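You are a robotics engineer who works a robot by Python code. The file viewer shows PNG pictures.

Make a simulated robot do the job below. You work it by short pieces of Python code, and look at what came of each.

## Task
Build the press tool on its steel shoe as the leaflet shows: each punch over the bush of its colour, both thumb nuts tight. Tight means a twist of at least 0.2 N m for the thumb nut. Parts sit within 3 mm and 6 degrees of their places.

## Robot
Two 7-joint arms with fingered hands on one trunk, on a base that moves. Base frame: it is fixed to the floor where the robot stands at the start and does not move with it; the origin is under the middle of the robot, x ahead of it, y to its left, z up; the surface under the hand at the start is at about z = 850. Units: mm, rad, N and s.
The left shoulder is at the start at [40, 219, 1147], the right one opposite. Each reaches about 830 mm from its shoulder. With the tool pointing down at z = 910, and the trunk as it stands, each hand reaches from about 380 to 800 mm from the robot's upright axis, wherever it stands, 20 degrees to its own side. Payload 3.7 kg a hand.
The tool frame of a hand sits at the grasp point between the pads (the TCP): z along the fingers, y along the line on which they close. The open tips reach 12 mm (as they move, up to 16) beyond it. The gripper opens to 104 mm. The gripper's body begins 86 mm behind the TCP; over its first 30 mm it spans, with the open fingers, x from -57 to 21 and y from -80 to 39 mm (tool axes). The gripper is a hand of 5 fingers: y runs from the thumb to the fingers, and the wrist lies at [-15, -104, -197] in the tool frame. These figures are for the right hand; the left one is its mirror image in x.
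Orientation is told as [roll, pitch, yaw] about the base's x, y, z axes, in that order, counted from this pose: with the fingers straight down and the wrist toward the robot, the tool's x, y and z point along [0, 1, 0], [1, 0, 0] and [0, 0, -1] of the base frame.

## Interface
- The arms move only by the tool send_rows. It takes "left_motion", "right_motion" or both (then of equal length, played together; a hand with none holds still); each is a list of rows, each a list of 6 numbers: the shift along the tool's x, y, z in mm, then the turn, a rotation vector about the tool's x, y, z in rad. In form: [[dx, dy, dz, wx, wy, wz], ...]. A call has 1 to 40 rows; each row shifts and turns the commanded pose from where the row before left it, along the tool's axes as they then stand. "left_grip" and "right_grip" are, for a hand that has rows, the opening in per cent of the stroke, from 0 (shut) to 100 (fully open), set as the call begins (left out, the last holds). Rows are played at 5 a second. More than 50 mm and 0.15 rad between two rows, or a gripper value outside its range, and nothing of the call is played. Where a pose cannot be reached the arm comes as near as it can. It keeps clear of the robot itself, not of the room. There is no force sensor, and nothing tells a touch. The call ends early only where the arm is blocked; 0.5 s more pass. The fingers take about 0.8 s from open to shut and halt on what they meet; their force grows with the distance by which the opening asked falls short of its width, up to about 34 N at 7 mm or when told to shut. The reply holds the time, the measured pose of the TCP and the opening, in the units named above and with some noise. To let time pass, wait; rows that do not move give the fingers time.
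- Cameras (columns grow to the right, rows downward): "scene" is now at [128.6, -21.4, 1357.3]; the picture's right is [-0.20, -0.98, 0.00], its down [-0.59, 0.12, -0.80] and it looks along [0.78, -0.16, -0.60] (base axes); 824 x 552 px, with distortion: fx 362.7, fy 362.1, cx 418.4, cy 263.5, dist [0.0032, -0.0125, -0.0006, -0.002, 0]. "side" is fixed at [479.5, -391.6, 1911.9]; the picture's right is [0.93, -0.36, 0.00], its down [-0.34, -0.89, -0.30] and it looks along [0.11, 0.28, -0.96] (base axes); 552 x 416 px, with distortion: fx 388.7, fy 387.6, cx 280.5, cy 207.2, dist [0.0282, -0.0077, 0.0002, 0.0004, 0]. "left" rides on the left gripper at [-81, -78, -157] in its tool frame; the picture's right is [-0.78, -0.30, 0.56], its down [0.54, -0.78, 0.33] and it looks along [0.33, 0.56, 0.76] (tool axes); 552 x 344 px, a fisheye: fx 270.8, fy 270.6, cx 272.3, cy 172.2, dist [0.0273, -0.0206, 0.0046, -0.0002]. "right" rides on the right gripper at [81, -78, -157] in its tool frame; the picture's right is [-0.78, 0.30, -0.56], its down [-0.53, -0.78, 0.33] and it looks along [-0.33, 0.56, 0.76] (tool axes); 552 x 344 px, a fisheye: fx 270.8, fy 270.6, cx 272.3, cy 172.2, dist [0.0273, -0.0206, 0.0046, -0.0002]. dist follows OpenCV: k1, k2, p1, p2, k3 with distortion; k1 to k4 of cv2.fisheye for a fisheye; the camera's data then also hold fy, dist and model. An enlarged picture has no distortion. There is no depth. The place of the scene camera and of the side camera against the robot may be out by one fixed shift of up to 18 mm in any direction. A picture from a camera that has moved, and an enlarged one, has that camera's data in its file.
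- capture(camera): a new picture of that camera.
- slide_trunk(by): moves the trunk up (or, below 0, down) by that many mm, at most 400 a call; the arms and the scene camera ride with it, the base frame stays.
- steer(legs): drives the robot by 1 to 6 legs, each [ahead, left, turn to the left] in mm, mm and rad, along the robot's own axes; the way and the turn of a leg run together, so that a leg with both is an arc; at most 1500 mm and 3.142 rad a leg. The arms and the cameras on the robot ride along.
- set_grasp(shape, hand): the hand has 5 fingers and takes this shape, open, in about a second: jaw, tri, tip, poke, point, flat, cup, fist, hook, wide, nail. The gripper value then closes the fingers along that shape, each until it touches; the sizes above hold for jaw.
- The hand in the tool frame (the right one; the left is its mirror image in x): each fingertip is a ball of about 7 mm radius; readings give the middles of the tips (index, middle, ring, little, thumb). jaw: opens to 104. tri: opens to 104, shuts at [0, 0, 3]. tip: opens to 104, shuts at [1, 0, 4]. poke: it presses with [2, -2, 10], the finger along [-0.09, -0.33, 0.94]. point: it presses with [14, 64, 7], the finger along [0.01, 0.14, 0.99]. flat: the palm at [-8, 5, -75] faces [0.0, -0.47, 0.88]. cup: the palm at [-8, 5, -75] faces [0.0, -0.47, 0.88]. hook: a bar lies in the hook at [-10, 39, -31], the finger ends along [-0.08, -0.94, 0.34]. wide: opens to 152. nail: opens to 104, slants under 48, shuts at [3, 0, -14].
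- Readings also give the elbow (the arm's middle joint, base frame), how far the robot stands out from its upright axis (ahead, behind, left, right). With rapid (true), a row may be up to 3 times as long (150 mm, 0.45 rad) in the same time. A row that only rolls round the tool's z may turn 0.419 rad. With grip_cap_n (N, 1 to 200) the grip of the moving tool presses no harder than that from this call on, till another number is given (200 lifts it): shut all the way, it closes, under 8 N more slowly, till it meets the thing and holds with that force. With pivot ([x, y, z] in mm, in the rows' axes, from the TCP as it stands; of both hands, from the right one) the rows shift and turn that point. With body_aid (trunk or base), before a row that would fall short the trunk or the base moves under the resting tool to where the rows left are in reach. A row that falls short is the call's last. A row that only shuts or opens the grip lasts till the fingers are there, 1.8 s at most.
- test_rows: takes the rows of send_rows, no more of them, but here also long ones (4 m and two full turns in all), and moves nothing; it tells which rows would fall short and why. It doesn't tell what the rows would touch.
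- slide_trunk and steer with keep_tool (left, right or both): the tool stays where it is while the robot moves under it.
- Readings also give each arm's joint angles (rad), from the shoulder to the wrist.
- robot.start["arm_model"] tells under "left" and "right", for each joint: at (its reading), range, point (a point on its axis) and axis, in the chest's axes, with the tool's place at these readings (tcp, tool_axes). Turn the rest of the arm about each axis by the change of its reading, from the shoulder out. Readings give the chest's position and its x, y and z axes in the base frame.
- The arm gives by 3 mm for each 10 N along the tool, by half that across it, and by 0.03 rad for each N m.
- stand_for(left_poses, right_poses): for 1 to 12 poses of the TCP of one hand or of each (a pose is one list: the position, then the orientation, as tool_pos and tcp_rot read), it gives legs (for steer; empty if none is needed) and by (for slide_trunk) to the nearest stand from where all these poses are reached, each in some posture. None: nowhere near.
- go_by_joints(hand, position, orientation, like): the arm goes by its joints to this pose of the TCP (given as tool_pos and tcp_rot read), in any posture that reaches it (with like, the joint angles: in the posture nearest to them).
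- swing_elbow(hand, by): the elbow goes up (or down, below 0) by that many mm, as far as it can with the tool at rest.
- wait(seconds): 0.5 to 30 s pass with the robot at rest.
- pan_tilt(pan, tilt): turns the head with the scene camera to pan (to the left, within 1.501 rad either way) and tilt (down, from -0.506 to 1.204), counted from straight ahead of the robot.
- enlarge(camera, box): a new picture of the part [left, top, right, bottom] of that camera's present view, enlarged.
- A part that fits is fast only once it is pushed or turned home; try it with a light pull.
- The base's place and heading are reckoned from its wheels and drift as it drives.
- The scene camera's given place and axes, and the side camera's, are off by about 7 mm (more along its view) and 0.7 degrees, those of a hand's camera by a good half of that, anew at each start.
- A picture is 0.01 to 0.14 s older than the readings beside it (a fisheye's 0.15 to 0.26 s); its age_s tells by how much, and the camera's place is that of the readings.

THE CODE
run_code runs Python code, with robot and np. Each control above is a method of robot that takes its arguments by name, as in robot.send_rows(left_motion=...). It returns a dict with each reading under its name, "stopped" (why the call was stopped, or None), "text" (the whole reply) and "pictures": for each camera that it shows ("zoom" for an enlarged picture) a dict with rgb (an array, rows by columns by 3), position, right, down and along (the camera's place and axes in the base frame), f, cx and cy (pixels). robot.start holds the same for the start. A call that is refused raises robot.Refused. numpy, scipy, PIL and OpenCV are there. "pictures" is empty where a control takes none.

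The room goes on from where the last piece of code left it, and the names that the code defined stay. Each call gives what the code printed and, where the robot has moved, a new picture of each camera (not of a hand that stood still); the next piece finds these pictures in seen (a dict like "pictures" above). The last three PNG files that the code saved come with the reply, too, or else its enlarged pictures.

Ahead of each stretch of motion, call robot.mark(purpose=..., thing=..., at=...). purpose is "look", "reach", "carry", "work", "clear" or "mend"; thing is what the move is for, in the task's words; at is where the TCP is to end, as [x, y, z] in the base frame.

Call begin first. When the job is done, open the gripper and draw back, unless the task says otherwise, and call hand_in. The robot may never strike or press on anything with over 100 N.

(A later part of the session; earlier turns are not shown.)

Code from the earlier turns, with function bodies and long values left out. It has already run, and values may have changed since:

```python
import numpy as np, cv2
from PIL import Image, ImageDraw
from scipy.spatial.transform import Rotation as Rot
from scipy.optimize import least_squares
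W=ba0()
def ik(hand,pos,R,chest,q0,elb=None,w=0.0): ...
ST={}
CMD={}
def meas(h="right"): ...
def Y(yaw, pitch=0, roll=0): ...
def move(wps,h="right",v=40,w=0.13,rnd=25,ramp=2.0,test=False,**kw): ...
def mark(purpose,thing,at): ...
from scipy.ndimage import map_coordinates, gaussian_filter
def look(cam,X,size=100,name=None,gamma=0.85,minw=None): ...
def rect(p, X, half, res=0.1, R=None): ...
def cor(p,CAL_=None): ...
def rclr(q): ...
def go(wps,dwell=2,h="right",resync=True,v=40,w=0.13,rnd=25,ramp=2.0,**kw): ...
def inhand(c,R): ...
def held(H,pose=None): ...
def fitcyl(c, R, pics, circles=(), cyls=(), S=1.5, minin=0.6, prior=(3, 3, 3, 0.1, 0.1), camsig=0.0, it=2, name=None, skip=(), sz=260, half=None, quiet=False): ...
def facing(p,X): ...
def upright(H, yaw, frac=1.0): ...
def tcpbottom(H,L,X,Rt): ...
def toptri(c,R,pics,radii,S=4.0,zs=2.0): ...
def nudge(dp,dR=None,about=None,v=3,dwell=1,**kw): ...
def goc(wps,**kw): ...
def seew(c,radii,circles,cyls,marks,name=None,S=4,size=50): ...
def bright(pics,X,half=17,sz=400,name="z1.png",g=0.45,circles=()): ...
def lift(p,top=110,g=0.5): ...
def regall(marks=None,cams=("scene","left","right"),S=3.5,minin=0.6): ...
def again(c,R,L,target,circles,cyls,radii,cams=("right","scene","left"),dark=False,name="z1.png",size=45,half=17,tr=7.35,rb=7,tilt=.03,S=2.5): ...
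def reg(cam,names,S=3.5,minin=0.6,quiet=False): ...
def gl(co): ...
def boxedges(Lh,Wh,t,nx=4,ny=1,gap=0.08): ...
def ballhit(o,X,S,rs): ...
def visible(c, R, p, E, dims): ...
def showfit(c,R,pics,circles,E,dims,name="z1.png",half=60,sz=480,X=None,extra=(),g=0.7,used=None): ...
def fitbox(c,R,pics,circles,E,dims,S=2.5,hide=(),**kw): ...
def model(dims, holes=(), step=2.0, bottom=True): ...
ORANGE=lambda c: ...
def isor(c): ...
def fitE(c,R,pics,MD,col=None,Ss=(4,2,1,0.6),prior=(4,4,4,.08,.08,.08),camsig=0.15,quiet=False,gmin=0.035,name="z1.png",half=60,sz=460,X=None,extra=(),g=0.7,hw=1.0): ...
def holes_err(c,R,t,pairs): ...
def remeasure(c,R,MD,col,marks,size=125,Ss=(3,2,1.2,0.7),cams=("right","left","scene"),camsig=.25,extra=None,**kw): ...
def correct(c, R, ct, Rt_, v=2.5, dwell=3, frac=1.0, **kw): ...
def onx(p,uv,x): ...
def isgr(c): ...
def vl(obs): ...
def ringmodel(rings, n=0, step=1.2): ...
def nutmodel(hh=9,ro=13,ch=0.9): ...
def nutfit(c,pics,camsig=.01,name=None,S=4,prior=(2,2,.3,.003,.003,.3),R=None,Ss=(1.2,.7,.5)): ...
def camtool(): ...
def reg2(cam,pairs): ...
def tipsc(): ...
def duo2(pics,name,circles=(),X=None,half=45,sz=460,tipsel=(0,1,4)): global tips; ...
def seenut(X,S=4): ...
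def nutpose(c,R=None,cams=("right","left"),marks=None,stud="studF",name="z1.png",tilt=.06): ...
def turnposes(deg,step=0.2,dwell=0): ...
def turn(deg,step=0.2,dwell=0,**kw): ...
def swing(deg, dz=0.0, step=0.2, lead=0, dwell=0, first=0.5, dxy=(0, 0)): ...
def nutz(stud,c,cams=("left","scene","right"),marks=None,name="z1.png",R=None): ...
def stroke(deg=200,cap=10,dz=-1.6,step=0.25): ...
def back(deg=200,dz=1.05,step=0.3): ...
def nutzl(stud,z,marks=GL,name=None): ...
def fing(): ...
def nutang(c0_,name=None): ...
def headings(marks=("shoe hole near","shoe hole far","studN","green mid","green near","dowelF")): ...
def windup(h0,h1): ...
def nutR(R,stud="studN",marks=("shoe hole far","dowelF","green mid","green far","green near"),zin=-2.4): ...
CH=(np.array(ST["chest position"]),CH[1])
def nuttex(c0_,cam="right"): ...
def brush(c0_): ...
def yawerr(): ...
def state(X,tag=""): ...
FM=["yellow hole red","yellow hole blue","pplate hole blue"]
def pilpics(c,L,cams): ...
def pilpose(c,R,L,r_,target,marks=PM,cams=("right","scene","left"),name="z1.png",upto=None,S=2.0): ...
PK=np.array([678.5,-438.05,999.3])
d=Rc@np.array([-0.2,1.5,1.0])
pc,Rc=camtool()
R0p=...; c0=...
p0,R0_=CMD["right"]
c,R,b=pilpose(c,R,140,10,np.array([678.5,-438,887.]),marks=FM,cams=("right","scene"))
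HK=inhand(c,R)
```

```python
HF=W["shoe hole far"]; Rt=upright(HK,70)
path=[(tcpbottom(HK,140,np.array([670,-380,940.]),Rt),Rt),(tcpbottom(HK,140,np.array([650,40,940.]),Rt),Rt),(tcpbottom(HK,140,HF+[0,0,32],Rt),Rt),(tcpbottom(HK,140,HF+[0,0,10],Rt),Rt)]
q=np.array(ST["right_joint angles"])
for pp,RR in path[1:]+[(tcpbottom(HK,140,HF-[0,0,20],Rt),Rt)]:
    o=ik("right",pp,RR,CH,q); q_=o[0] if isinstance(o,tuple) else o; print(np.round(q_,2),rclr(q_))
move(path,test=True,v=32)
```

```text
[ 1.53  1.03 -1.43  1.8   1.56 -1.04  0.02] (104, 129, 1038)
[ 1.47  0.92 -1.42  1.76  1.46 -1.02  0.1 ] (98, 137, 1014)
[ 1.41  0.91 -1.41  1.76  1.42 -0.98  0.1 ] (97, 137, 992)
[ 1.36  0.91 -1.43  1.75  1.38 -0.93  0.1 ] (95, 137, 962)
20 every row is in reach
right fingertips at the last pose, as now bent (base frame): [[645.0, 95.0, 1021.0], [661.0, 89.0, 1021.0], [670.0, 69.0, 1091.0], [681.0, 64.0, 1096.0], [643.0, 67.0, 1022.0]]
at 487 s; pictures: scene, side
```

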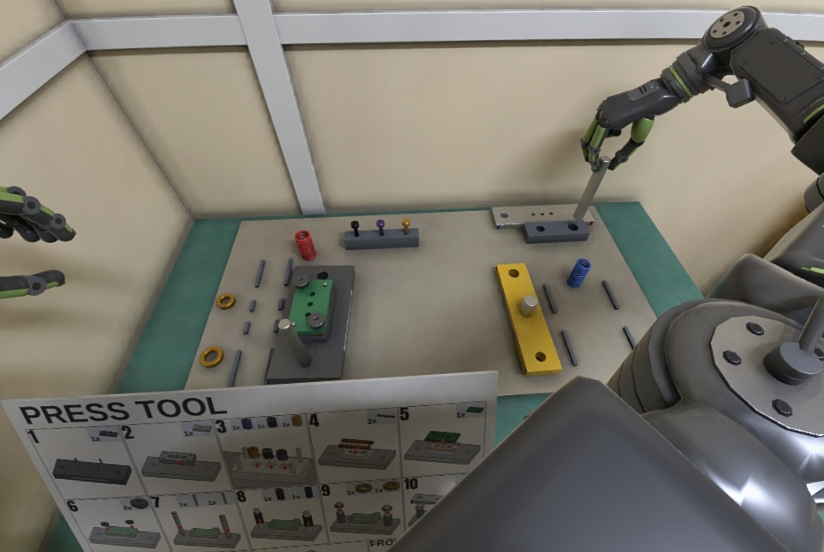

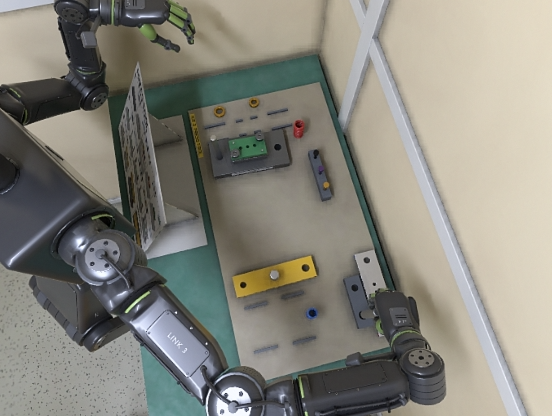

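```python
go(path,v=30,dwell=4); fing()
PM2=['dowelN','dowelF','green mid','green near','green far']
c,R=held(HK)
c,R,b=pilpose(c,R,140,10,HF,marks=PM2)
HK=inhand(c,R); print(HK[0])
```

```text
right t 491.6 pos [ 650.4   78.1 1024.9] rpy [-0.06  0.06 70.13] err [ 2.79 -0.97  2.28] [0.24 0.   0.13] w 11.6 elb [528.9, -304.3, 1213.4] q [ 1.49  0.93 -1.46  1.76  1.47 -0.98  0.09]
   tips [[9.3, 12.4, 3.8], [-8.9, 11.9, 4.2], [-0.1, -13.7, 3.0]] skew 0.7
reg right [ 1.1  0.7 -0.1 -0.3  0.5 -0. ] green mid:0.07 green near:0.14 green far:0.04 dowelN:0.16 dowelF:0.58
reg scene [ 0.2  0.   0.1 -0.   0.6 -0.6] green mid:0.03 green near:0.09 green far:0.06
reg left [-0.3 -0.1  0.7 -0.8 -1.9 -0.8] green mid:0.07 green near:0.09 green far:0.06 dowelF:0.08
  top [ 649.89   77.54 1036.52] moved [ 0.   -1.34 -0.01] ['0.01/q4']
  top [ 650.56   78.26 1035.51] bottom minus target [ 1.69 -2.1  11.27] tilt [0.73 0.18]
[ -0.11   0.19 -10.61]
at 492 s; pictures: scene, right, side, z1.png
```

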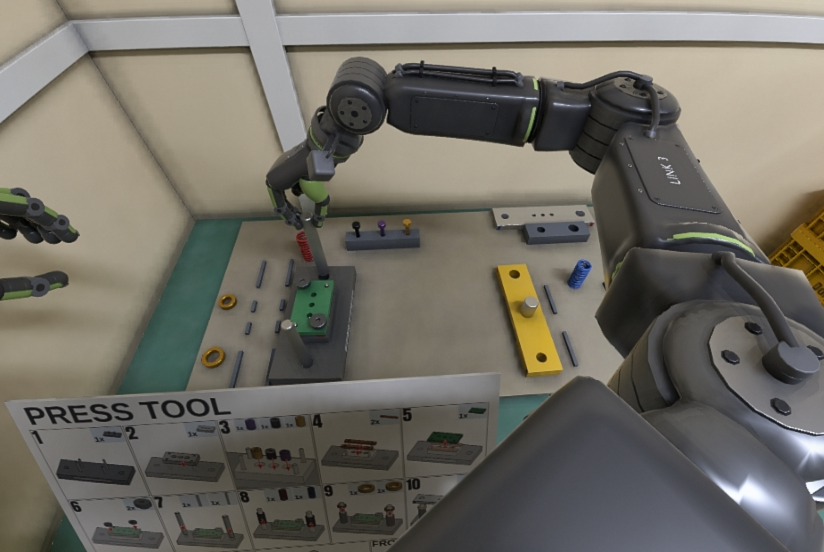

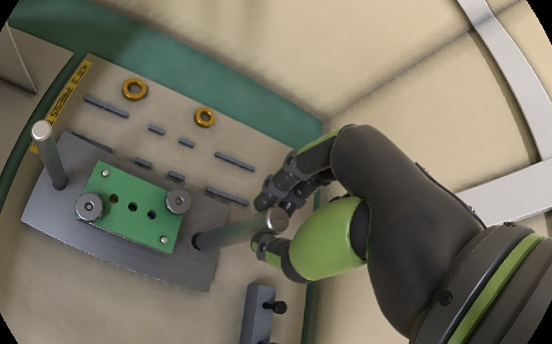

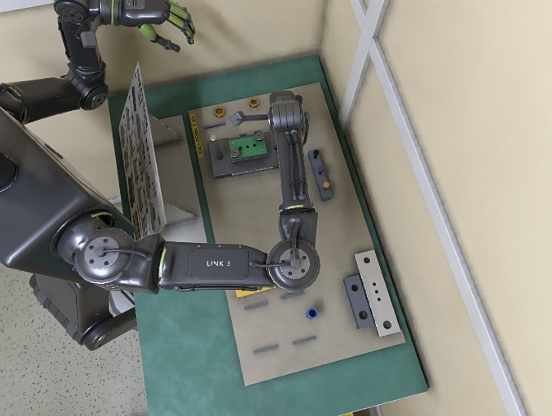

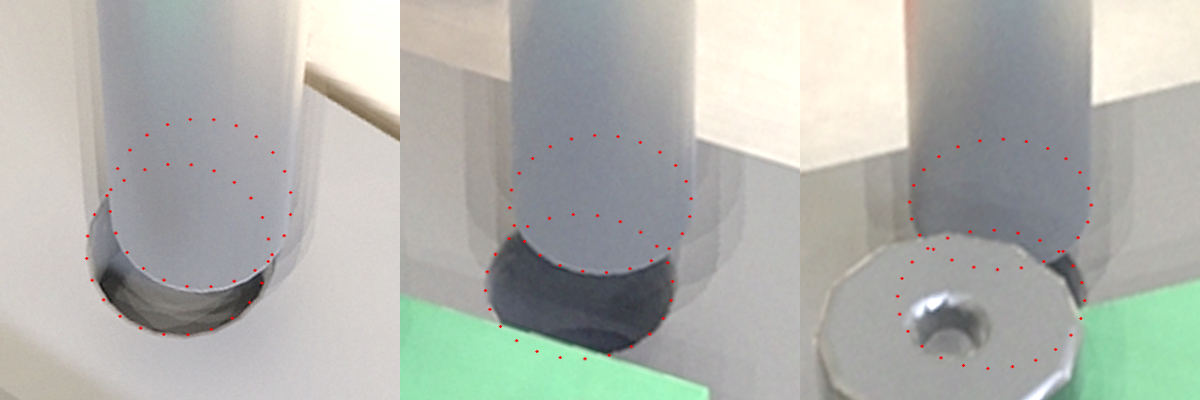

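```python
e=b-HF
dR=Rot.from_rotvec(0.6*np.cross(R[:,2],[0,0,1.])).as_matrix()
nudge([-e[0]*.85,-e[1]*.85,-(e[2]-2.5)],dR=dR,about=b,v=3,dwell=3)
c,R=held(HK)
c,R,b=pilpose(c,R,140,10,HF,marks=PM2)
HK=inhand(c,R); print(HK[0])
```

```text
right t 493.3 pos [ 645.6   78.6 1015.1] rpy [-0.4   0.11 69.96] err [ 0.42 -2.01  1.24] [-0.04  0.14 -0.04] w 11.6 elb [528.9, -304.9, 1208.6] q [ 1.47  0.92 -1.47  1.78  1.44 -0.96  0.11]
reg right [ 0.5 -0.1 -0.4  0.1  0.2  0.6] green mid:0.10 green near:0.12 green far:0.05 dowelN:0.16 dowelF:0.52
reg scene [ 0.2 -0.  -0.1 -0.3  1.   0.5] green mid:0.03 green near:0.11 green far:0.11 dowelN:0.96 dowelF:0.73
reg left [-0.2 -0.1  0.5 -1.  -1.8 -0.9] green mid:0.07 green near:0.09 green far:0.06 dowelF:0.09
  top [ 648.64   80.4  1025.74] moved [2.94 1.61 0.04] ['0.02/q4']
  top [ 648.02   80.31 1026.66] bottom minus target [-0.04 -0.15  2.42] tilt [0.4  0.23]
[ -1.77   2.41 -11.56]
at 493 s; pictures: scene, right, side, z1.png
```

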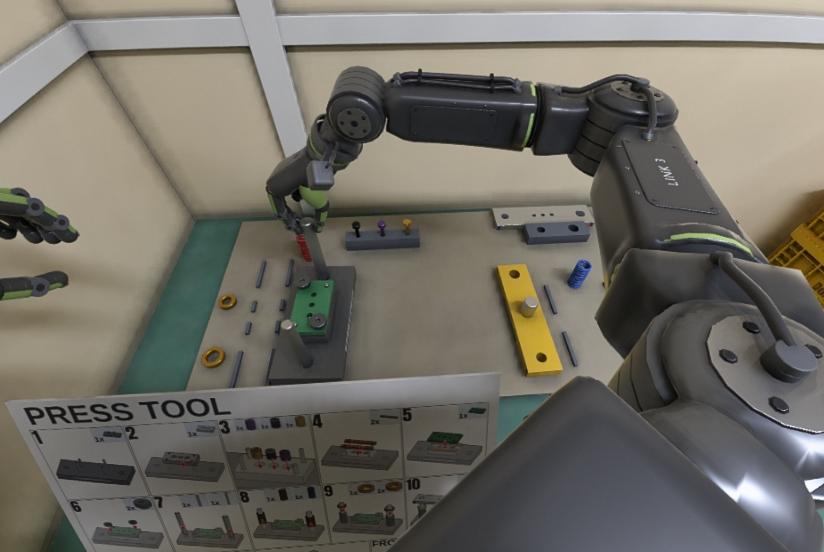

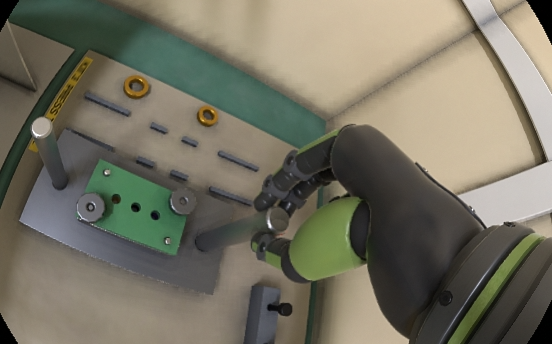

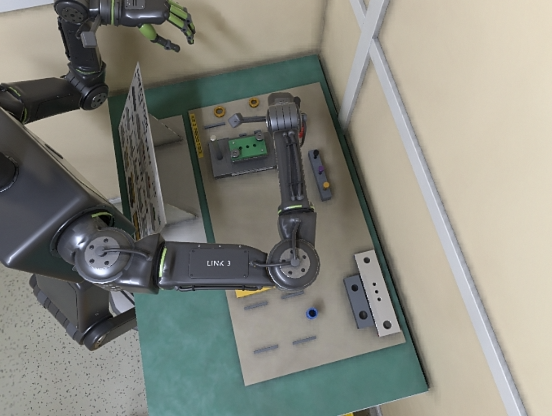

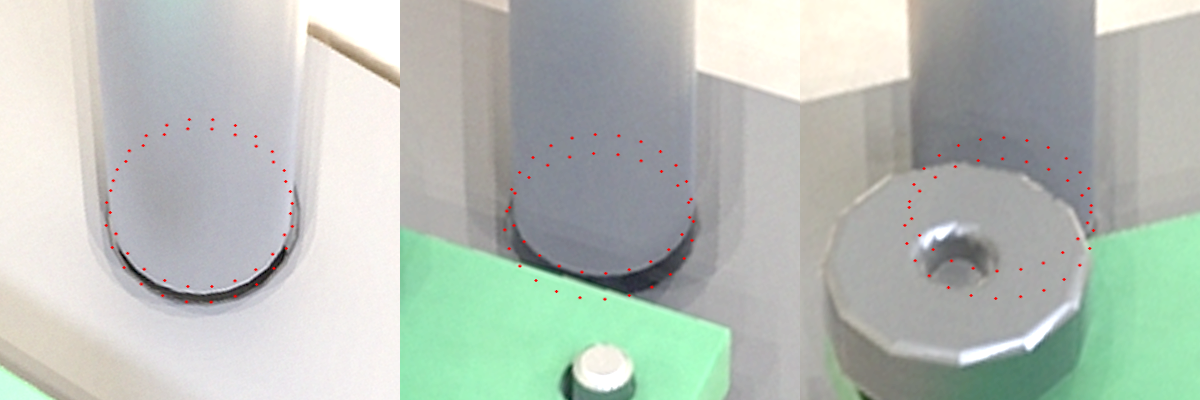

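```python
nudge([-0.3,0,-25],v=3.5,dwell=3); fing()
c,R=held(HK)
c,R,b=pilpose(c,R,140,10,HF,marks=PM2,upto=105)
print(inhand(c,R)[0])
```

```text
right t 495.8 pos [646.4  80.4 990.9] rpy [-0.52  0.   69.96] err [ 1.52 -0.21  2.04] [ 0.03 -0.01 -0.04] w 11.6 elb [523.8, -300.7, 1196.9] q [ 1.42  0.92 -1.49  1.77  1.4  -0.92  0.12]
   tips [[9.0, 12.3, 2.7], [-8.9, 11.9, 4.2], [-0.3, -14.8, 3.5]] skew 0.7
reg right [ 0.7 -1.6 -0.4  0.6  0.2  1.1] green mid:0.11 green near:0.09 green far:0.05 dowelN:0.22 dowelF:0.54
reg scene [ 0.3 -0.  -0.7  0.4  0.9 -0.1] green mid:0.04 green near:0.11 green far:0.05 dowelN:0.34 dowelF:0.61
reg left [ 0.  -0.4  0.9 -0.7 -1.8 -0.6] green mid:0.07 green near:0.08 green far:0.07 dowelF:0.09
  top [ 646.29   80.03 1002.44] moved [-2.5  -2.07 -0.03] ['0.02/q3']
  top [ 646.72   80.33 1003.56] bottom minus target [  0.26   0.38 -20.69] tilt [-0.26  0.02]
[ -0.43   0.05 -12.66]
at 496 s; pictures: scene, right, side, z1.png
```

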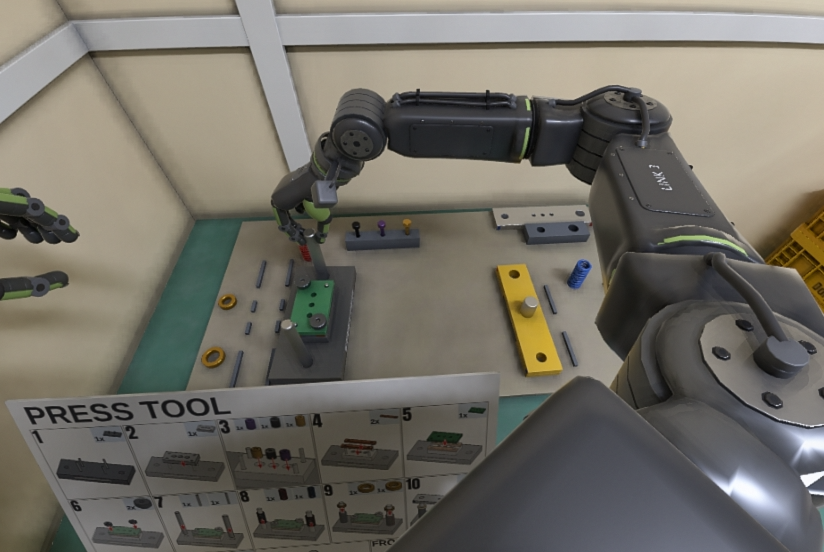

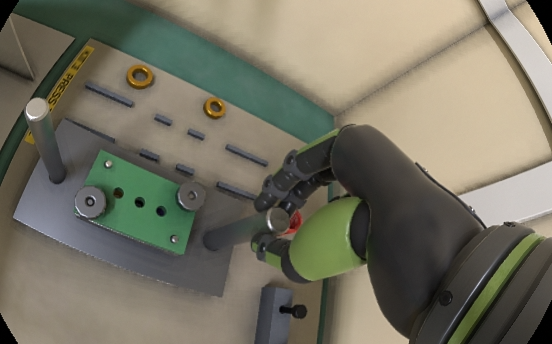

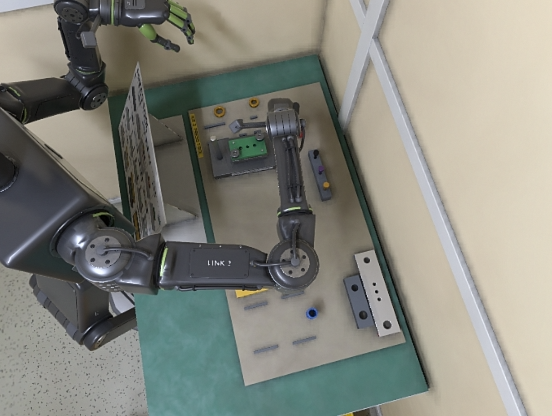

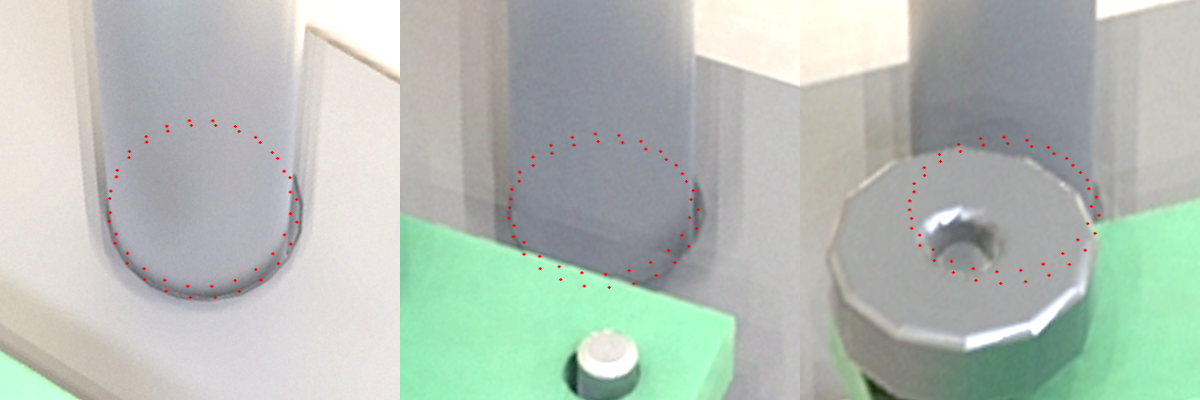

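```python
W["thick top"]=np.array([647.1,79.9,1004.3])
reg("scene",FM); reg("side",FM)
XB=np.array([558,-386.7,919.])
pics=[look(cam,XB-[0,0,25],110) for cam in ("scene","side")]
bright(pics,XB-[0,0,25],half=45,sz=560,g=.7,circles=[(XB,12.5),(XB,8.5),(XB-[0,0,59.8],12.5)])
```

```text
reg scene [ 0.   0.   0.2 -0.4  0.2  0.2] yellow hole red:0.04 yellow hole blue:0.03 pplate hole blue:0.02
reg side [ 0.  -0.  -0.   0.2  0.3 -0.1] pplate hole blue:0.00
at 496 s; pictures: z1.png
```

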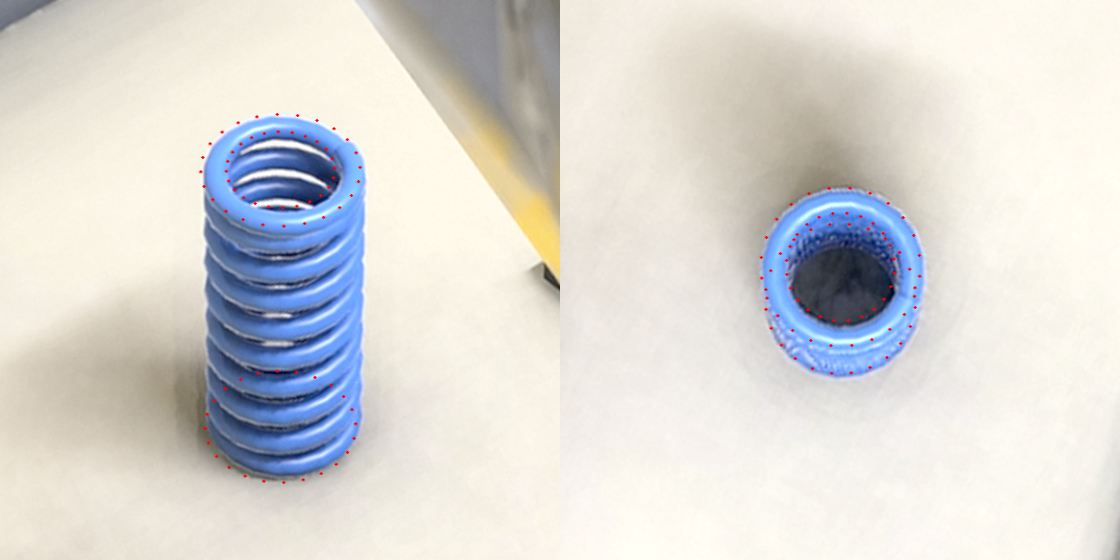

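```python
def isbl(im):
    im=im.astype(float); return (im[...,2]-im[...,0])/(im.sum(-1)+60)
def isrd(im):
    im=im.astype(float); return (im[...,0]-(im[...,1]+im[...,2])/2)/(im.sum(-1)+60)
def silfit(c,R,pics,colf,r_,L,w=2.0,thr=0.11,S=4.0,prior=(3,3,3,.06,.06),camsig=.25,name="z1.png",extra=(),quiet=False,fitr=0.15,X=None,half=None,sz=420):
    # c: middle of the top end; the part is the hull of two rings of wire radius w
    c0,R0_=c.copy(),R.copy(); obs=[]; ims=[]; res_=0.1
    for p in pics:
        M=c0-R0_[:,2]*L/2; hf=L/2+r_+S+4; F=facing(p,M); im=rect(p,M,hf,res_,F); n=(im.shape[0]-1)/2; o=cor(p)["position"]
        m=(gaussian_filter(colf(im),1.2)>thr).astype(np.uint8)
        th=np.linspace(0,2*np.pi,40); ring=(r_+S)*(np.cos(th)[:,None]*R0_[:,0]+np.sin(th)[:,None]*R0_[:,1])
        Q=np.r_[c0+S*R0_[:,2]+ring,c0-(L+S)*R0_[:,2]+ring]; t=((M-o)@F[:,2])/((Q-o)@F[:,2]); Y_=(o+(Q-o)*t[:,None]-M)@F
        roi=np.zeros_like(m); cv2.fillConvexPoly(roi,cv2.convexHull(np.rint(np.c_[n+Y_[:,0]/res_,n-Y_[:,1]/res_]).astype(np.int32)),1)
        m=cv2.morphologyEx(m*roi,cv2.MORPH_OPEN,np.ones((9,9),np.uint8))
        cs=[k for k in cv2.findContours(m,cv2.RETR_EXTERNAL,cv2.CHAIN_APPROX_NONE)[0] if cv2.contourArea(k)>600]
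        if not cs: obs.append(np.zeros((0,3))); continue
        pts=np.vstack(cs)[:,0].astype(np.float32); hull=cv2.convexHull(pts)
        pts=np.array([u for u in pts[::4] if cv2.pointPolygonTest(hull,(float(u[0]),float(u[1])),True)<1.6])
        V=M+((pts[:,0]-n)*res_)[:,None]*F[:,0]+((n-pts[:,1])*res_)[:,None]*F[:,1]-o; obs.append(V/np.linalg.norm(V,axis=1)[:,None])
    O=[cor(p)["position"] for p in pics]; ph=np.linspace(0,2*np.pi,120,endpoint=False)
    def pose(x): 
        dR=Rot.from_rotvec([x[3],x[4],0]).as_matrix(); return c0+x[:3],dR@R0_
    def dist(x):
        c,R=pose(x); a=R[:,2]; out=[]
        for k,V in enumerate(obs):
            if not len(V): out.append(np.zeros(0)); continue
            e1=np.cross(V,a); e1/=np.linalg.norm(e1,axis=1)[:,None]; e2=np.cross(V,e1)
            N=np.cos(ph)[None,:,None]*e1[:,None]+np.sin(ph)[None,:,None]*e2[:,None]; na=N@a
            h=N@(c-O[k]-x[6+3*k:9+3*k])+np.maximum(-w*na,-(L-w)*na)+(r_-w)*np.sqrt(np.clip(1-na**2,0,1))+w+x[5]
            out.append(-h.min(1))
        return out
    x=np.zeros(6+3*len(pics))
    for sc in (1.5,.6,.25):
        def f_(x):
            e=np.concatenate(dist(x))/sc; return np.r_[0.35*np.sign(e)*np.sqrt(np.log1p(e*e)),x[:5]/np.array(prior),x[5]/fitr,x[6:]/camsig]
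        s=least_squares(f_,x); x=s.x
    c,R=pose(x); E=dist(x); sd=np.sqrt(np.diag(np.linalg.pinv(s.jac.T@s.jac)))
    if not quiet: print("silfit top",c,"tilt",np.degrees(R[:2,2]),"dr",round(x[5],2),"sd",sd[:3],"inl",[f"{(np.abs(e)<.3).sum()}/{len(e)}" for e in E],"cam",x[6:].round(1))
    if name:
        out=[]; X=c-R[:,2]*L/2 if X is None else X; half=half or L/2+r_+4
        for k,p in enumerate(pics):
            F=facing(p,X); rs=2*half/sz; im=(255*(rect(p,X,half,rs,F)/255.)**.7).astype(np.uint8)[:sz,:sz].copy(); o=O[k]
            def px(Q):
                t=((X-o)@F[:,2])/((Q-o)@F[:,2]); Y_=(o+(Q-o)*t[:,None]-X)@F; return np.rint(np.c_[sz/2+Y_[:,0]/rs,sz/2-Y_[:,1]/rs]*8).astype(np.int32)
            if len(obs[k]):
                for u,e in zip(px(o+obs[k]),E[k]): cv2.circle(im,tuple(map(int,u)),6,(0,255,0) if abs(e)<.3 else (255,255,0),-1,cv2.LINE_AA,3)
            th=np.linspace(0,2*np.pi,25)[:-1]; U=np.cos(th)[:,None]*R[:,0]+np.sin(th)[:,None]*R[:,1]
            for u in px(np.r_[c+(r_-w)*U]): cv2.circle(im,tuple(map(int,u)),6,(0,255,255),-1,cv2.LINE_AA,3)
            for X_,rr_ in extra:
                for u in px(X_+rr_*np.c_[np.cos(th),np.sin(th),0*th]): cv2.circle(im,tuple(map(int,u)),6,(255,0,255),-1,cv2.LINE_AA,3)
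            out.append(im)
        Image.fromarray(np.hstack(out)).save(name)
    return c,R
cB,RB=silfit(XB,np.eye(3),pics,isbl,12.6,60,prior=(3,3,1,.005,.005),fitr=.5)
```

```text
silfit top [ 557.62 -387.23  919.56] tilt [0.15 0.11] dr 0.01 sd [0.24 0.23 0.44] inl ['237/254', '199/199'] cam [-0.   0.1 -0.   0.  -0.1 -0. ]
at 496 s; pictures: z1.png
```

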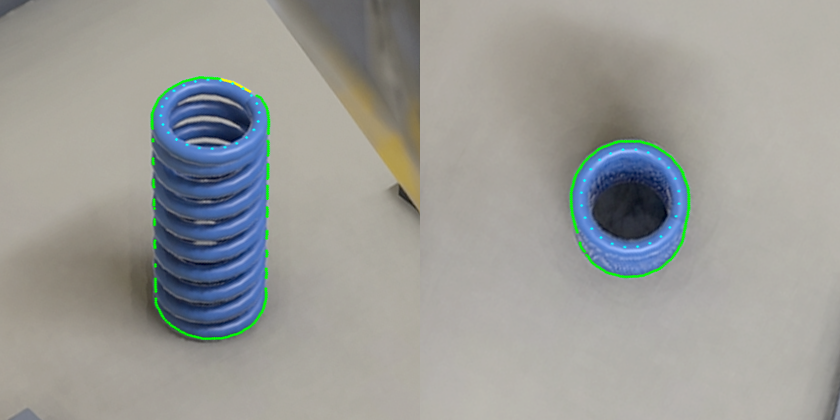

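```python
cB=np.array([557.6,-387.2,919.3])
regall(PM2)
XR=np.array([725,110,919.3])
pics=[look(cam,XR-[0,0,25],110) for cam in ("left","scene","right","side")]
bright(pics,XR-[0,0,25],half=45,sz=360,g=.7,circles=[(XR,14.5),(XR-[0,0,59.8],14.5)],name="z2.png")
q=np.array(ST["right_joint angles"])
def chk(p,R,q0=None):
    o=ik("right",np.array(p,float),R,CH,np.array(ST["right_joint angles"]) if q0 is None else q0); q_=o[0] if isinstance(o,tuple) else o
    return np.round(q_,2),rclr(q_),(np.round(o[1],2) if isinstance(o,tuple) else None)
for yaw in (60,75,90):
    print("red",yaw,chk([725,110,911],Y(yaw)), "far",chk([647,80,936],Y(yaw))[1])
for yaw in (70,80,90,100,110):
    print("near",yaw,chk([480,110,936],Y(yaw)))
```

```text
reg scene [ 0.2 -0.1 -0.2  0.1  0.9  0.5] green mid:0.03 green near:0.11 green far:0.09 dowelN:0.91 dowelF:0.59
reg left [ 0.  -0.4  0.9 -0.7 -1.8 -0.6] green mid:0.07 green near:0.08 green far:0.06 dowelF:0.09
reg right [ 0.7 -1.6 -0.4  0.6  0.3  1.2] green mid:0.11 green near:0.09 green far:0.05 dowelN:0.22 dowelF:0.53
red 60 (array([ 1.28,  0.7 , -1.52,  1.33,  1.33, -0.74,  0.1 ]), (79, 56, 881), np.float64(0.0)) far (93, 130, 906)
red 75 (array([ 1.24,  0.66, -1.42,  1.2 ,  1.6 , -0.82, -0.42]), (75, 64, 881), np.float64(0.0)) far (93, 137, 906)
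red 90 (array([ 1.2 ,  0.59, -1.29,  1.03,  1.75, -1.  , -0.86]), (67, 36, 881), np.float64(0.0)) far (90, 110, 906)
near 70 (array([ 1.14,  0.82, -1.48,  2.22,  0.78, -1.06,  0.75]), (12, 203, 906), np.float64(0.0))
near 80 (array([ 1.19,  0.84, -1.52,  2.18,  0.93, -0.94,  0.51]), (23, 201, 906), np.float64(0.0))
near 90 (array([ 1.25,  0.85, -1.57,  2.12,  1.12, -0.85,  0.24]), (36, 197, 906), np.float64(0.0))
near 100 (array([ 1.28,  0.84, -1.59,  2.05,  1.33, -0.81, -0.06]), (51, 195, 906), np.float64(0.0))
near 110 (array([ 1.27,  0.82, -1.55,  1.98,  1.52, -0.85, -0.37]), (69, 195, 906), np.float64(0.0))
at 496 s; pictures: z2.png
```

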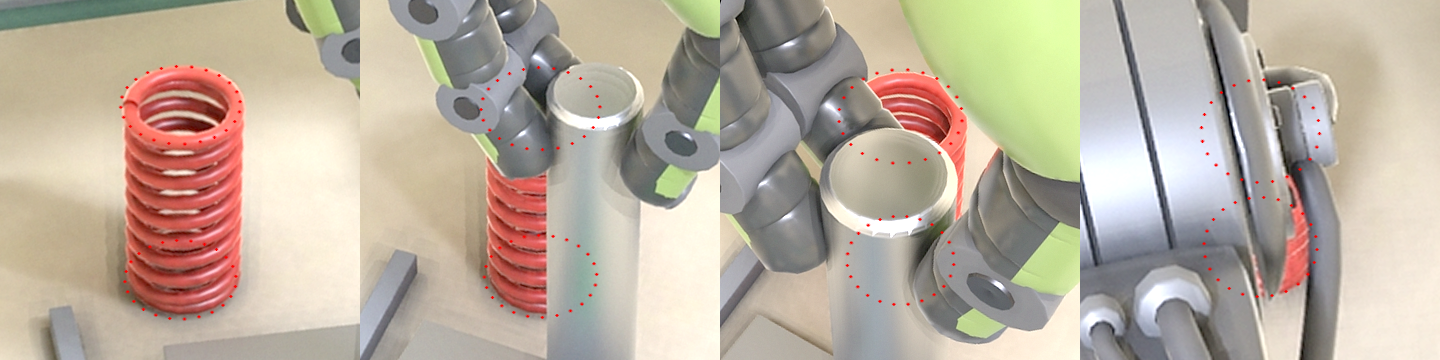

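```python
cRd,RRd=silfit(XR,np.eye(3),pics[:3],isrd,14.6,60,thr=.13,prior=(3,3,.3,.002,.002),fitr=.4)
```

```text
silfit top [725.54 108.94 919.39] tilt [-0.01 -0.06] dr 0.19 sd [0.31 0.17 0.26] inl ['241/246', '85/153', '90/105'] cam [-0.1 -0.  -0.1 -0.2  0.1 -0.1  0.2 -0.1  0.2]
at 496 s; pictures: z1.png
```

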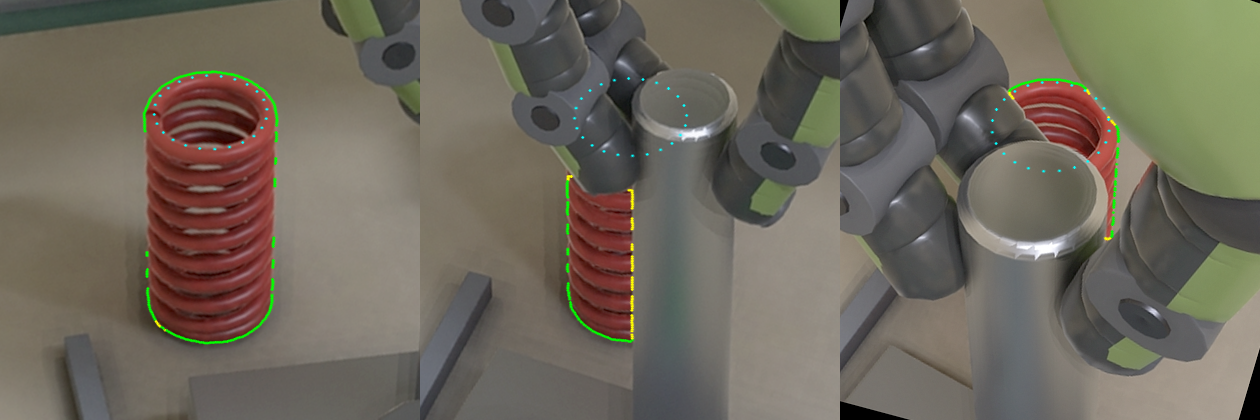

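```python
cRd=np.array([725.5,108.9,919.3]); HS=np.array([0,0.9,-6.5])
p,R_=meas(); Rk=Y(78); tk=cRd-Rk@HS
mark("clear","thick pillar",p+[0,0,35])
nudge([0,0,2],v=2,dwell=2,grip=39,cap=20)
mark("reach","red spring",tk)
go([(p+[4,-1,36],R_),(np.array([722,106,1020.]),Rk),(tk+[0,0,24],Rk)],v=30,rnd=18,dwell=3); fing()
regall(PM2)
pc,Rc=camtool(); print("top in hand (cam)",Rc.T@(cRd-pc)," (meas)",meas()[1].T@(cRd-meas()[0]))
pics=[look(cam,cRd-[0,0,25],110) for cam in ("left","scene","right")]
c,R=silfit(cRd,np.eye(3),pics,isrd,14.7,60,thr=.13,prior=(3,3,.3,.002,.002)); print(Rc.T@(c-pc))
```

```text
right t 497.1 pos [646.2  80.6 991. ] rpy [-0.4   0.11 69.96] err [ 1.32 -0.01  0.14] [-0.04  0.14 -0.04] w 40.9 elb [523.8, -300.7, 1196.9] q [ 1.42  0.92 -1.48  1.77  1.4  -0.92  0.12]
right t 499.7 pos [725.3 108.5 937.5] rpy [-0.06  0.06 77.86] err [-0.01  0.48  0.7 ] [-0.07 -0.04 -0.14] w 40.8 elb [544.9, -234.6, 1163.7] q [ 1.34  0.69 -1.45  1.24  1.68 -0.89 -0.46]
   tips [[8.8, 28.1, 4.6], [-8.5, 28.6, 4.4], [-0.5, -29.2, 3.5]] skew 0.6
reg scene [ 0.3  0.1 -0.3  0.1  1.  -0.3] green mid:0.06 green near:0.11 green far:0.08 dowelN:0.36
reg left [ 0.3 -2.   0.2  0.4 -0.6 -1.2] green mid:0.03 green near:0.08 green far:0.06 dowelN:0.04
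reg right [-0.3  0.3 -0.3  0.5 -0.6 -0.4] green mid:0.12 green near:0.15 green far:0.09 dowelN:0.30 dowelF:0.37
top in hand (cam) [ 0.11 -0.88 16.91]  (meas) [-0.09  0.45 18.2 ]
silfit top [725.17 108.8  919.35] tilt [-0.   -0.07] dr 0.06 sd [0.26 0.16 0.24] inl ['262/266', '142/155', '221/250'] cam [ 0.  -0.   0.  -0.1  0.  -0.1  0.1  0.   0. ]
[ 0.41 -1.05 16.86]
at 500 s; pictures: scene, right, side, z1.png
```

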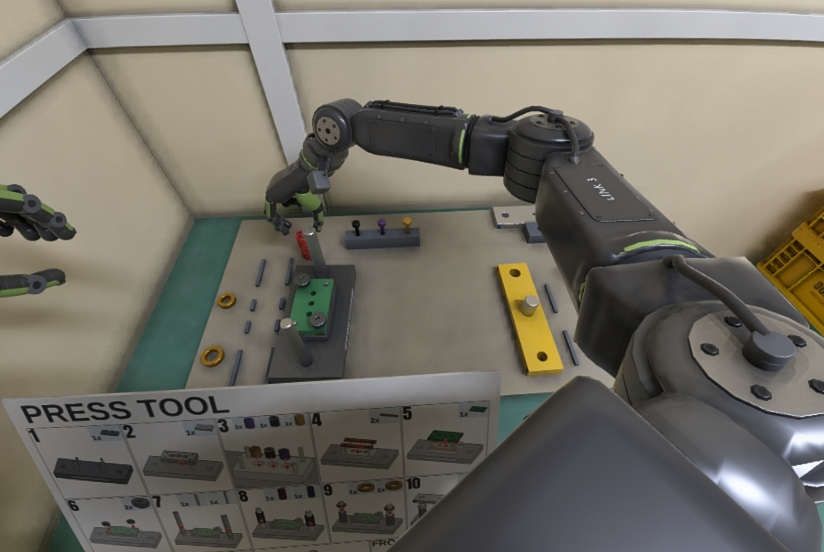

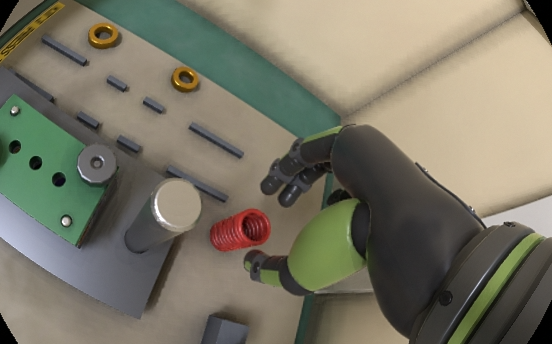

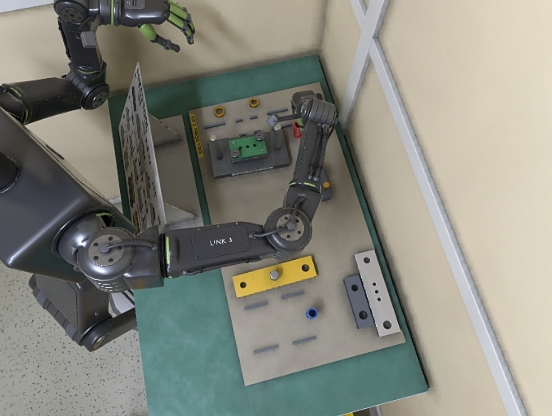

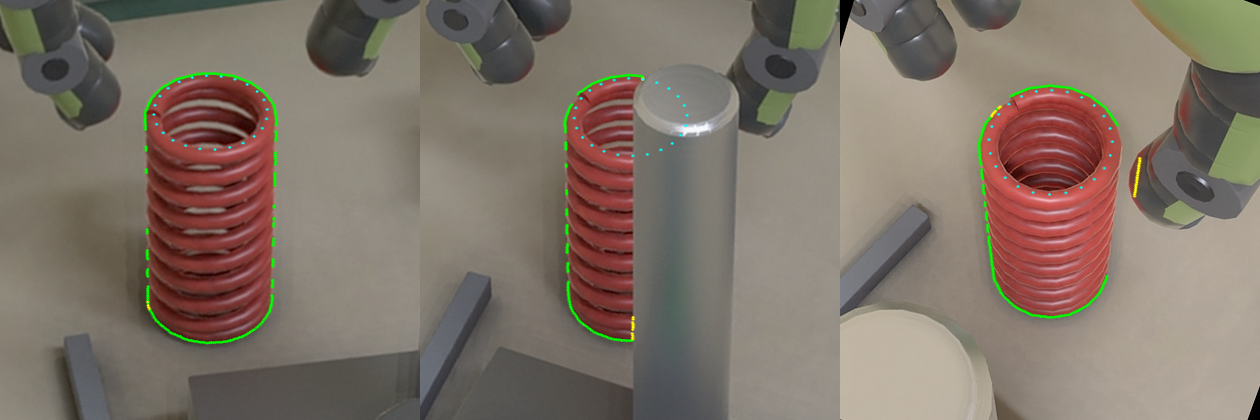

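```python
cRd=c.copy(); HS=np.array([0,0.3,-6.5])
d=Rc@(Rc.T@(cRd-pc)-HS); d[:2]*=0.8; print(d)
nudge(d,v=6,dwell=3)
regall(PM2); pc,Rc=camtool(); print("top in hand (cam)",Rc.T@(cRd-pc)); fing()
duo2([look(cam,cRd,90) for cam in ("right","left")],"z1.png",circles=[(cRd,12.7)],X=cRd-[0,0,12],half=40)
```

```text
[ -0.54  -1.01 -23.36]
right t 501.4 pos [726.2 106.3 914.4] rpy [-0.11  0.23 77.98] err [ 1.43 -0.71  0.96] [-0.25 -0.06 -0.02] w 40.8 elb [539.3, -232.1, 1153.8] q [ 1.29  0.68 -1.45  1.22  1.67 -0.85 -0.48]
reg scene [ 0.3  0.1 -0.3  0.2  0.9 -0.3] green mid:0.05 green near:0.13 green far:0.08 dowelN:0.34
reg left [ 0.3 -2.   0.3  0.2 -0.9 -1.2] green mid:0.03 green near:0.08 green far:0.07 dowelN:0.06
reg right [0.1 0.1 0.7 0.2 0.  0.2] green mid:0.14 green near:0.13 green far:0.08 dowelN:0.23 dowelF:0.39
top in hand (cam) [ 0.81  1.38 -6.19]
   tips [[8.8, 28.1, 4.6], [-8.5, 28.6, 4.4], [-0.5, -29.2, 3.5]] skew 0.6
at 501 s; pictures: scene, right, side, z1.png
```

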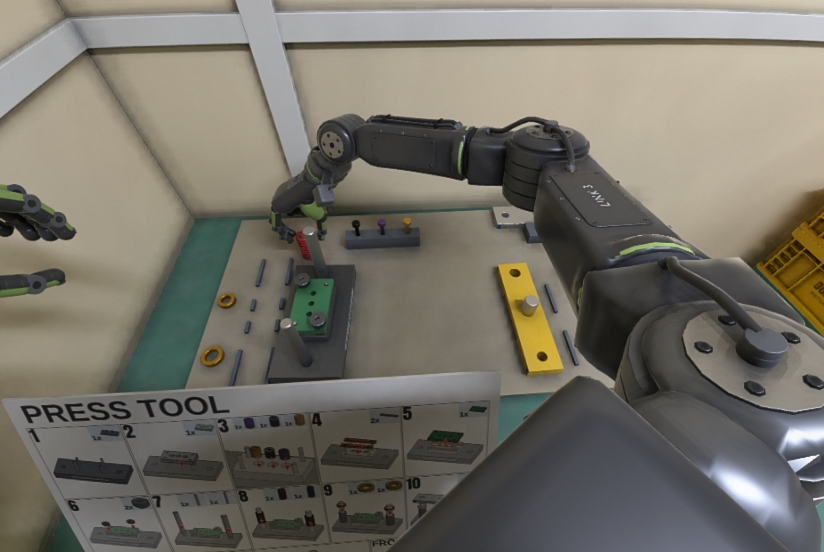

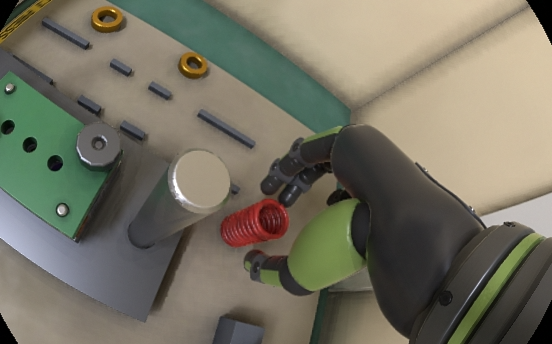

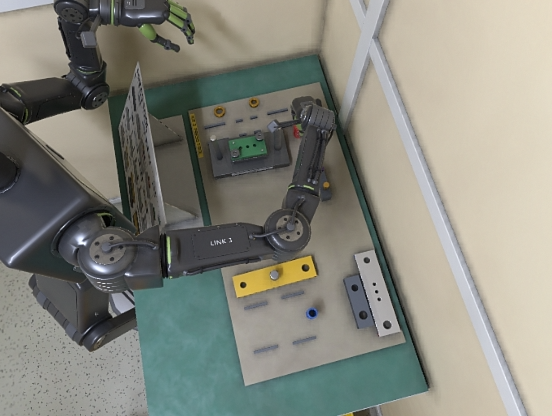

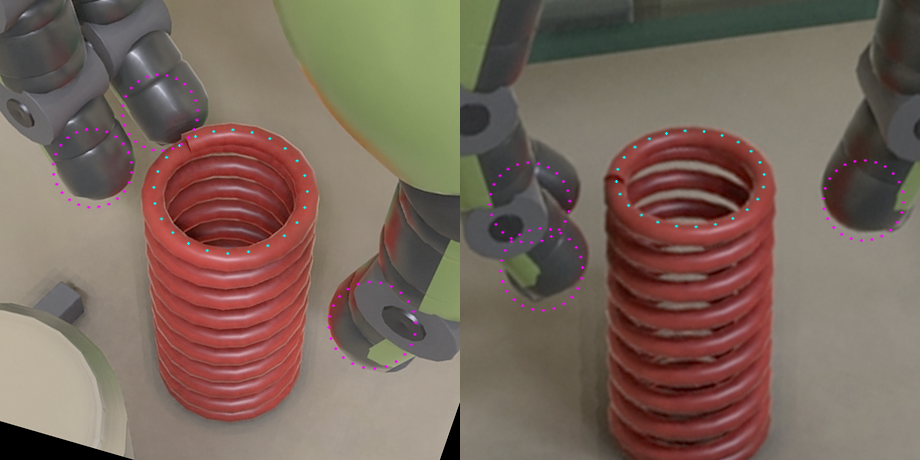

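```python
nudge(Rc@np.array([0.4,0.6,0]),v=2,dwell=5,grip=0,cap=7); fing()
def sprpose(c,R,colf,r_,target=None,marks=PM2,cams=("left","scene","right"),thr=.13,S=4,**kw):
    regall(marks,cams=cams)
    pics=[look(cam,c-R[:,2]*25,115) for cam in cams]
    ex=[(target,r_-6.2),(target-[0,0,1.5],r_-4.7)] if target is not None else ()
    c,R=silfit(c,R,pics,colf,r_,60,thr=thr,S=S+3,name=None,quiet=True)
    c,R=silfit(c,R,pics,colf,r_,60,thr=thr,S=1.5,extra=ex,**kw)
    b=c-60*R[:,2]; pc,Rc=camtool(); print("  top in hand (cam)",Rc.T@(c-pc),"bottom",b,"" if target is None else ("minus target",b-target))
    return c,R,b
c,R,b=sprpose(cRd,np.eye(3),isrd,14.7)
```

```text
right t 503.7 pos [725.7 106.6 914.7] rpy [-0.06  0.   77.75] err [ 1.19 -1.08  1.26] [-0.01 -0.06 -0.25] w 22.5 elb [538.5, -233.0, 1153.8] q [ 1.3   0.68 -1.45  1.22  1.67 -0.85 -0.48]
   tips [[8.7, 18.8, 3.8], [-9.0, 17.2, 4.4], [-0.4, -19.4, 3.0]] skew 0.4
reg left [ 0.  -2.   0.   0.5 -0.8 -1.5] green mid:0.05 green near:0.06 green far:0.05 dowelN:0.02
reg scene [ 0.3  0.1 -0.4  0.2  0.9 -0.3] green mid:0.06 green near:0.09 green far:0.09 dowelN:0.40
reg right [ 0.1 -0.1  0.6  0.3 -0.1  0.1] green mid:0.12 green near:0.14 green far:0.09 dowelN:0.22 dowelF:0.32
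silfit top [724.15 106.79 919.98] tilt [-0.85 -0.49] dr 0.1 sd [0.43 0.2  0.43] inl ['169/199', '107/128', '197/206'] cam [ 0.  -0.1  0.  -0.1  0.1 -0.   0.  -0.  -0. ]
  top in hand (cam) [ 0.84 -1.35 -6.17] bottom [725.03 107.31 859.99]
at 504 s; pictures: scene, right, side, z1.png
```

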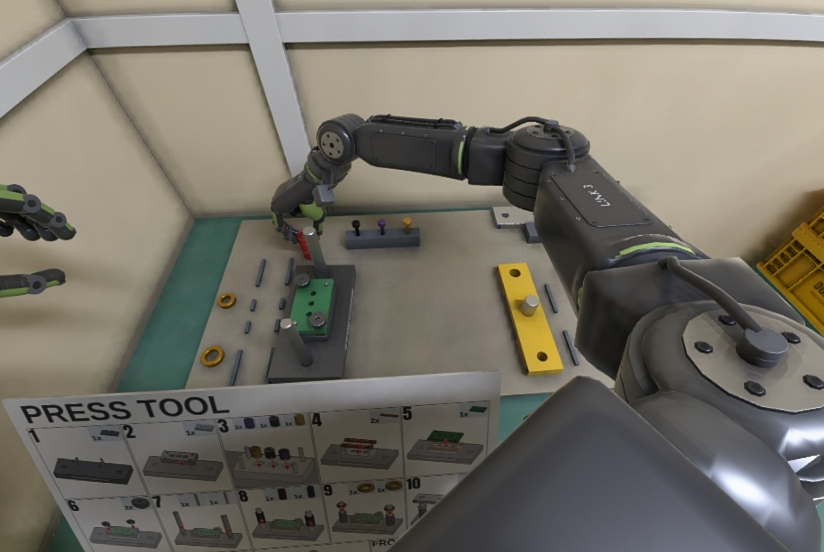

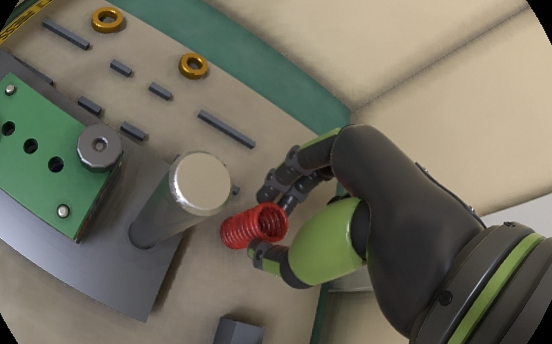

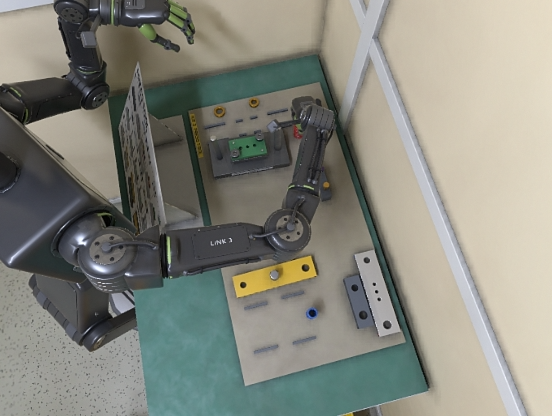

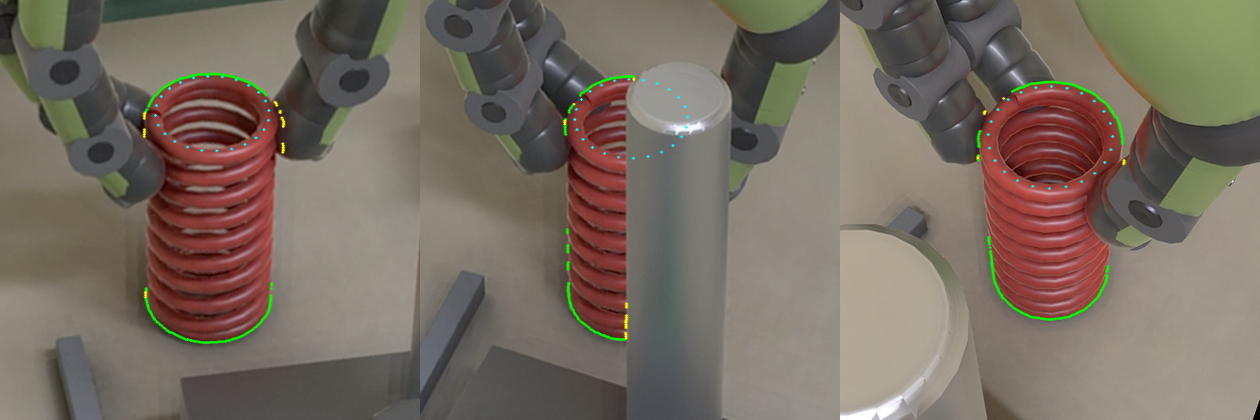

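```python
HR=inhand(c,R)
def isrd(im):
    im=im.astype(float); a=im[...,0]-(im[...,1]+im[...,2])/2; return np.minimum(a/(im.sum(-1)+60),a/260)
def piltop(k,r_,cams=("right","scene","left")):
    pics=[p_ for p_ in (look(cam,W[k],50) for cam in cams) if p_ is not None]
    X=W[k].copy()
    for S_ in (2.5,.8): X,_=fitcyl(X,np.eye(3),pics,[(0,r_-1.55)],[(-22,-4,r_)],S=S_,prior=(2,2,.5,.003,.003),camsig=.3,quiet=True)
    print(k,X,"moved",X-W[k]); return X,pics
X1,p1=piltop("thick top",10); X2,p2=piltop("thin top",8,cams=("scene","left"))
bright(p1,X1,half=15,sz=300,g=.7,circles=[(X1,8.45)],name="z1.png"); bright(p2,X2,half=15,sz=300,g=.7,circles=[(X2,6.45)],name="z2.png")
```

```text
thick top [ 647.15   79.97 1003.68] moved [ 0.05  0.07 -0.62]
thin top [ 480.41  110.65 1004.05] moved [ 0.51  0.25 -0.25]
at 504 s; pictures: z1.png, z2.png
```

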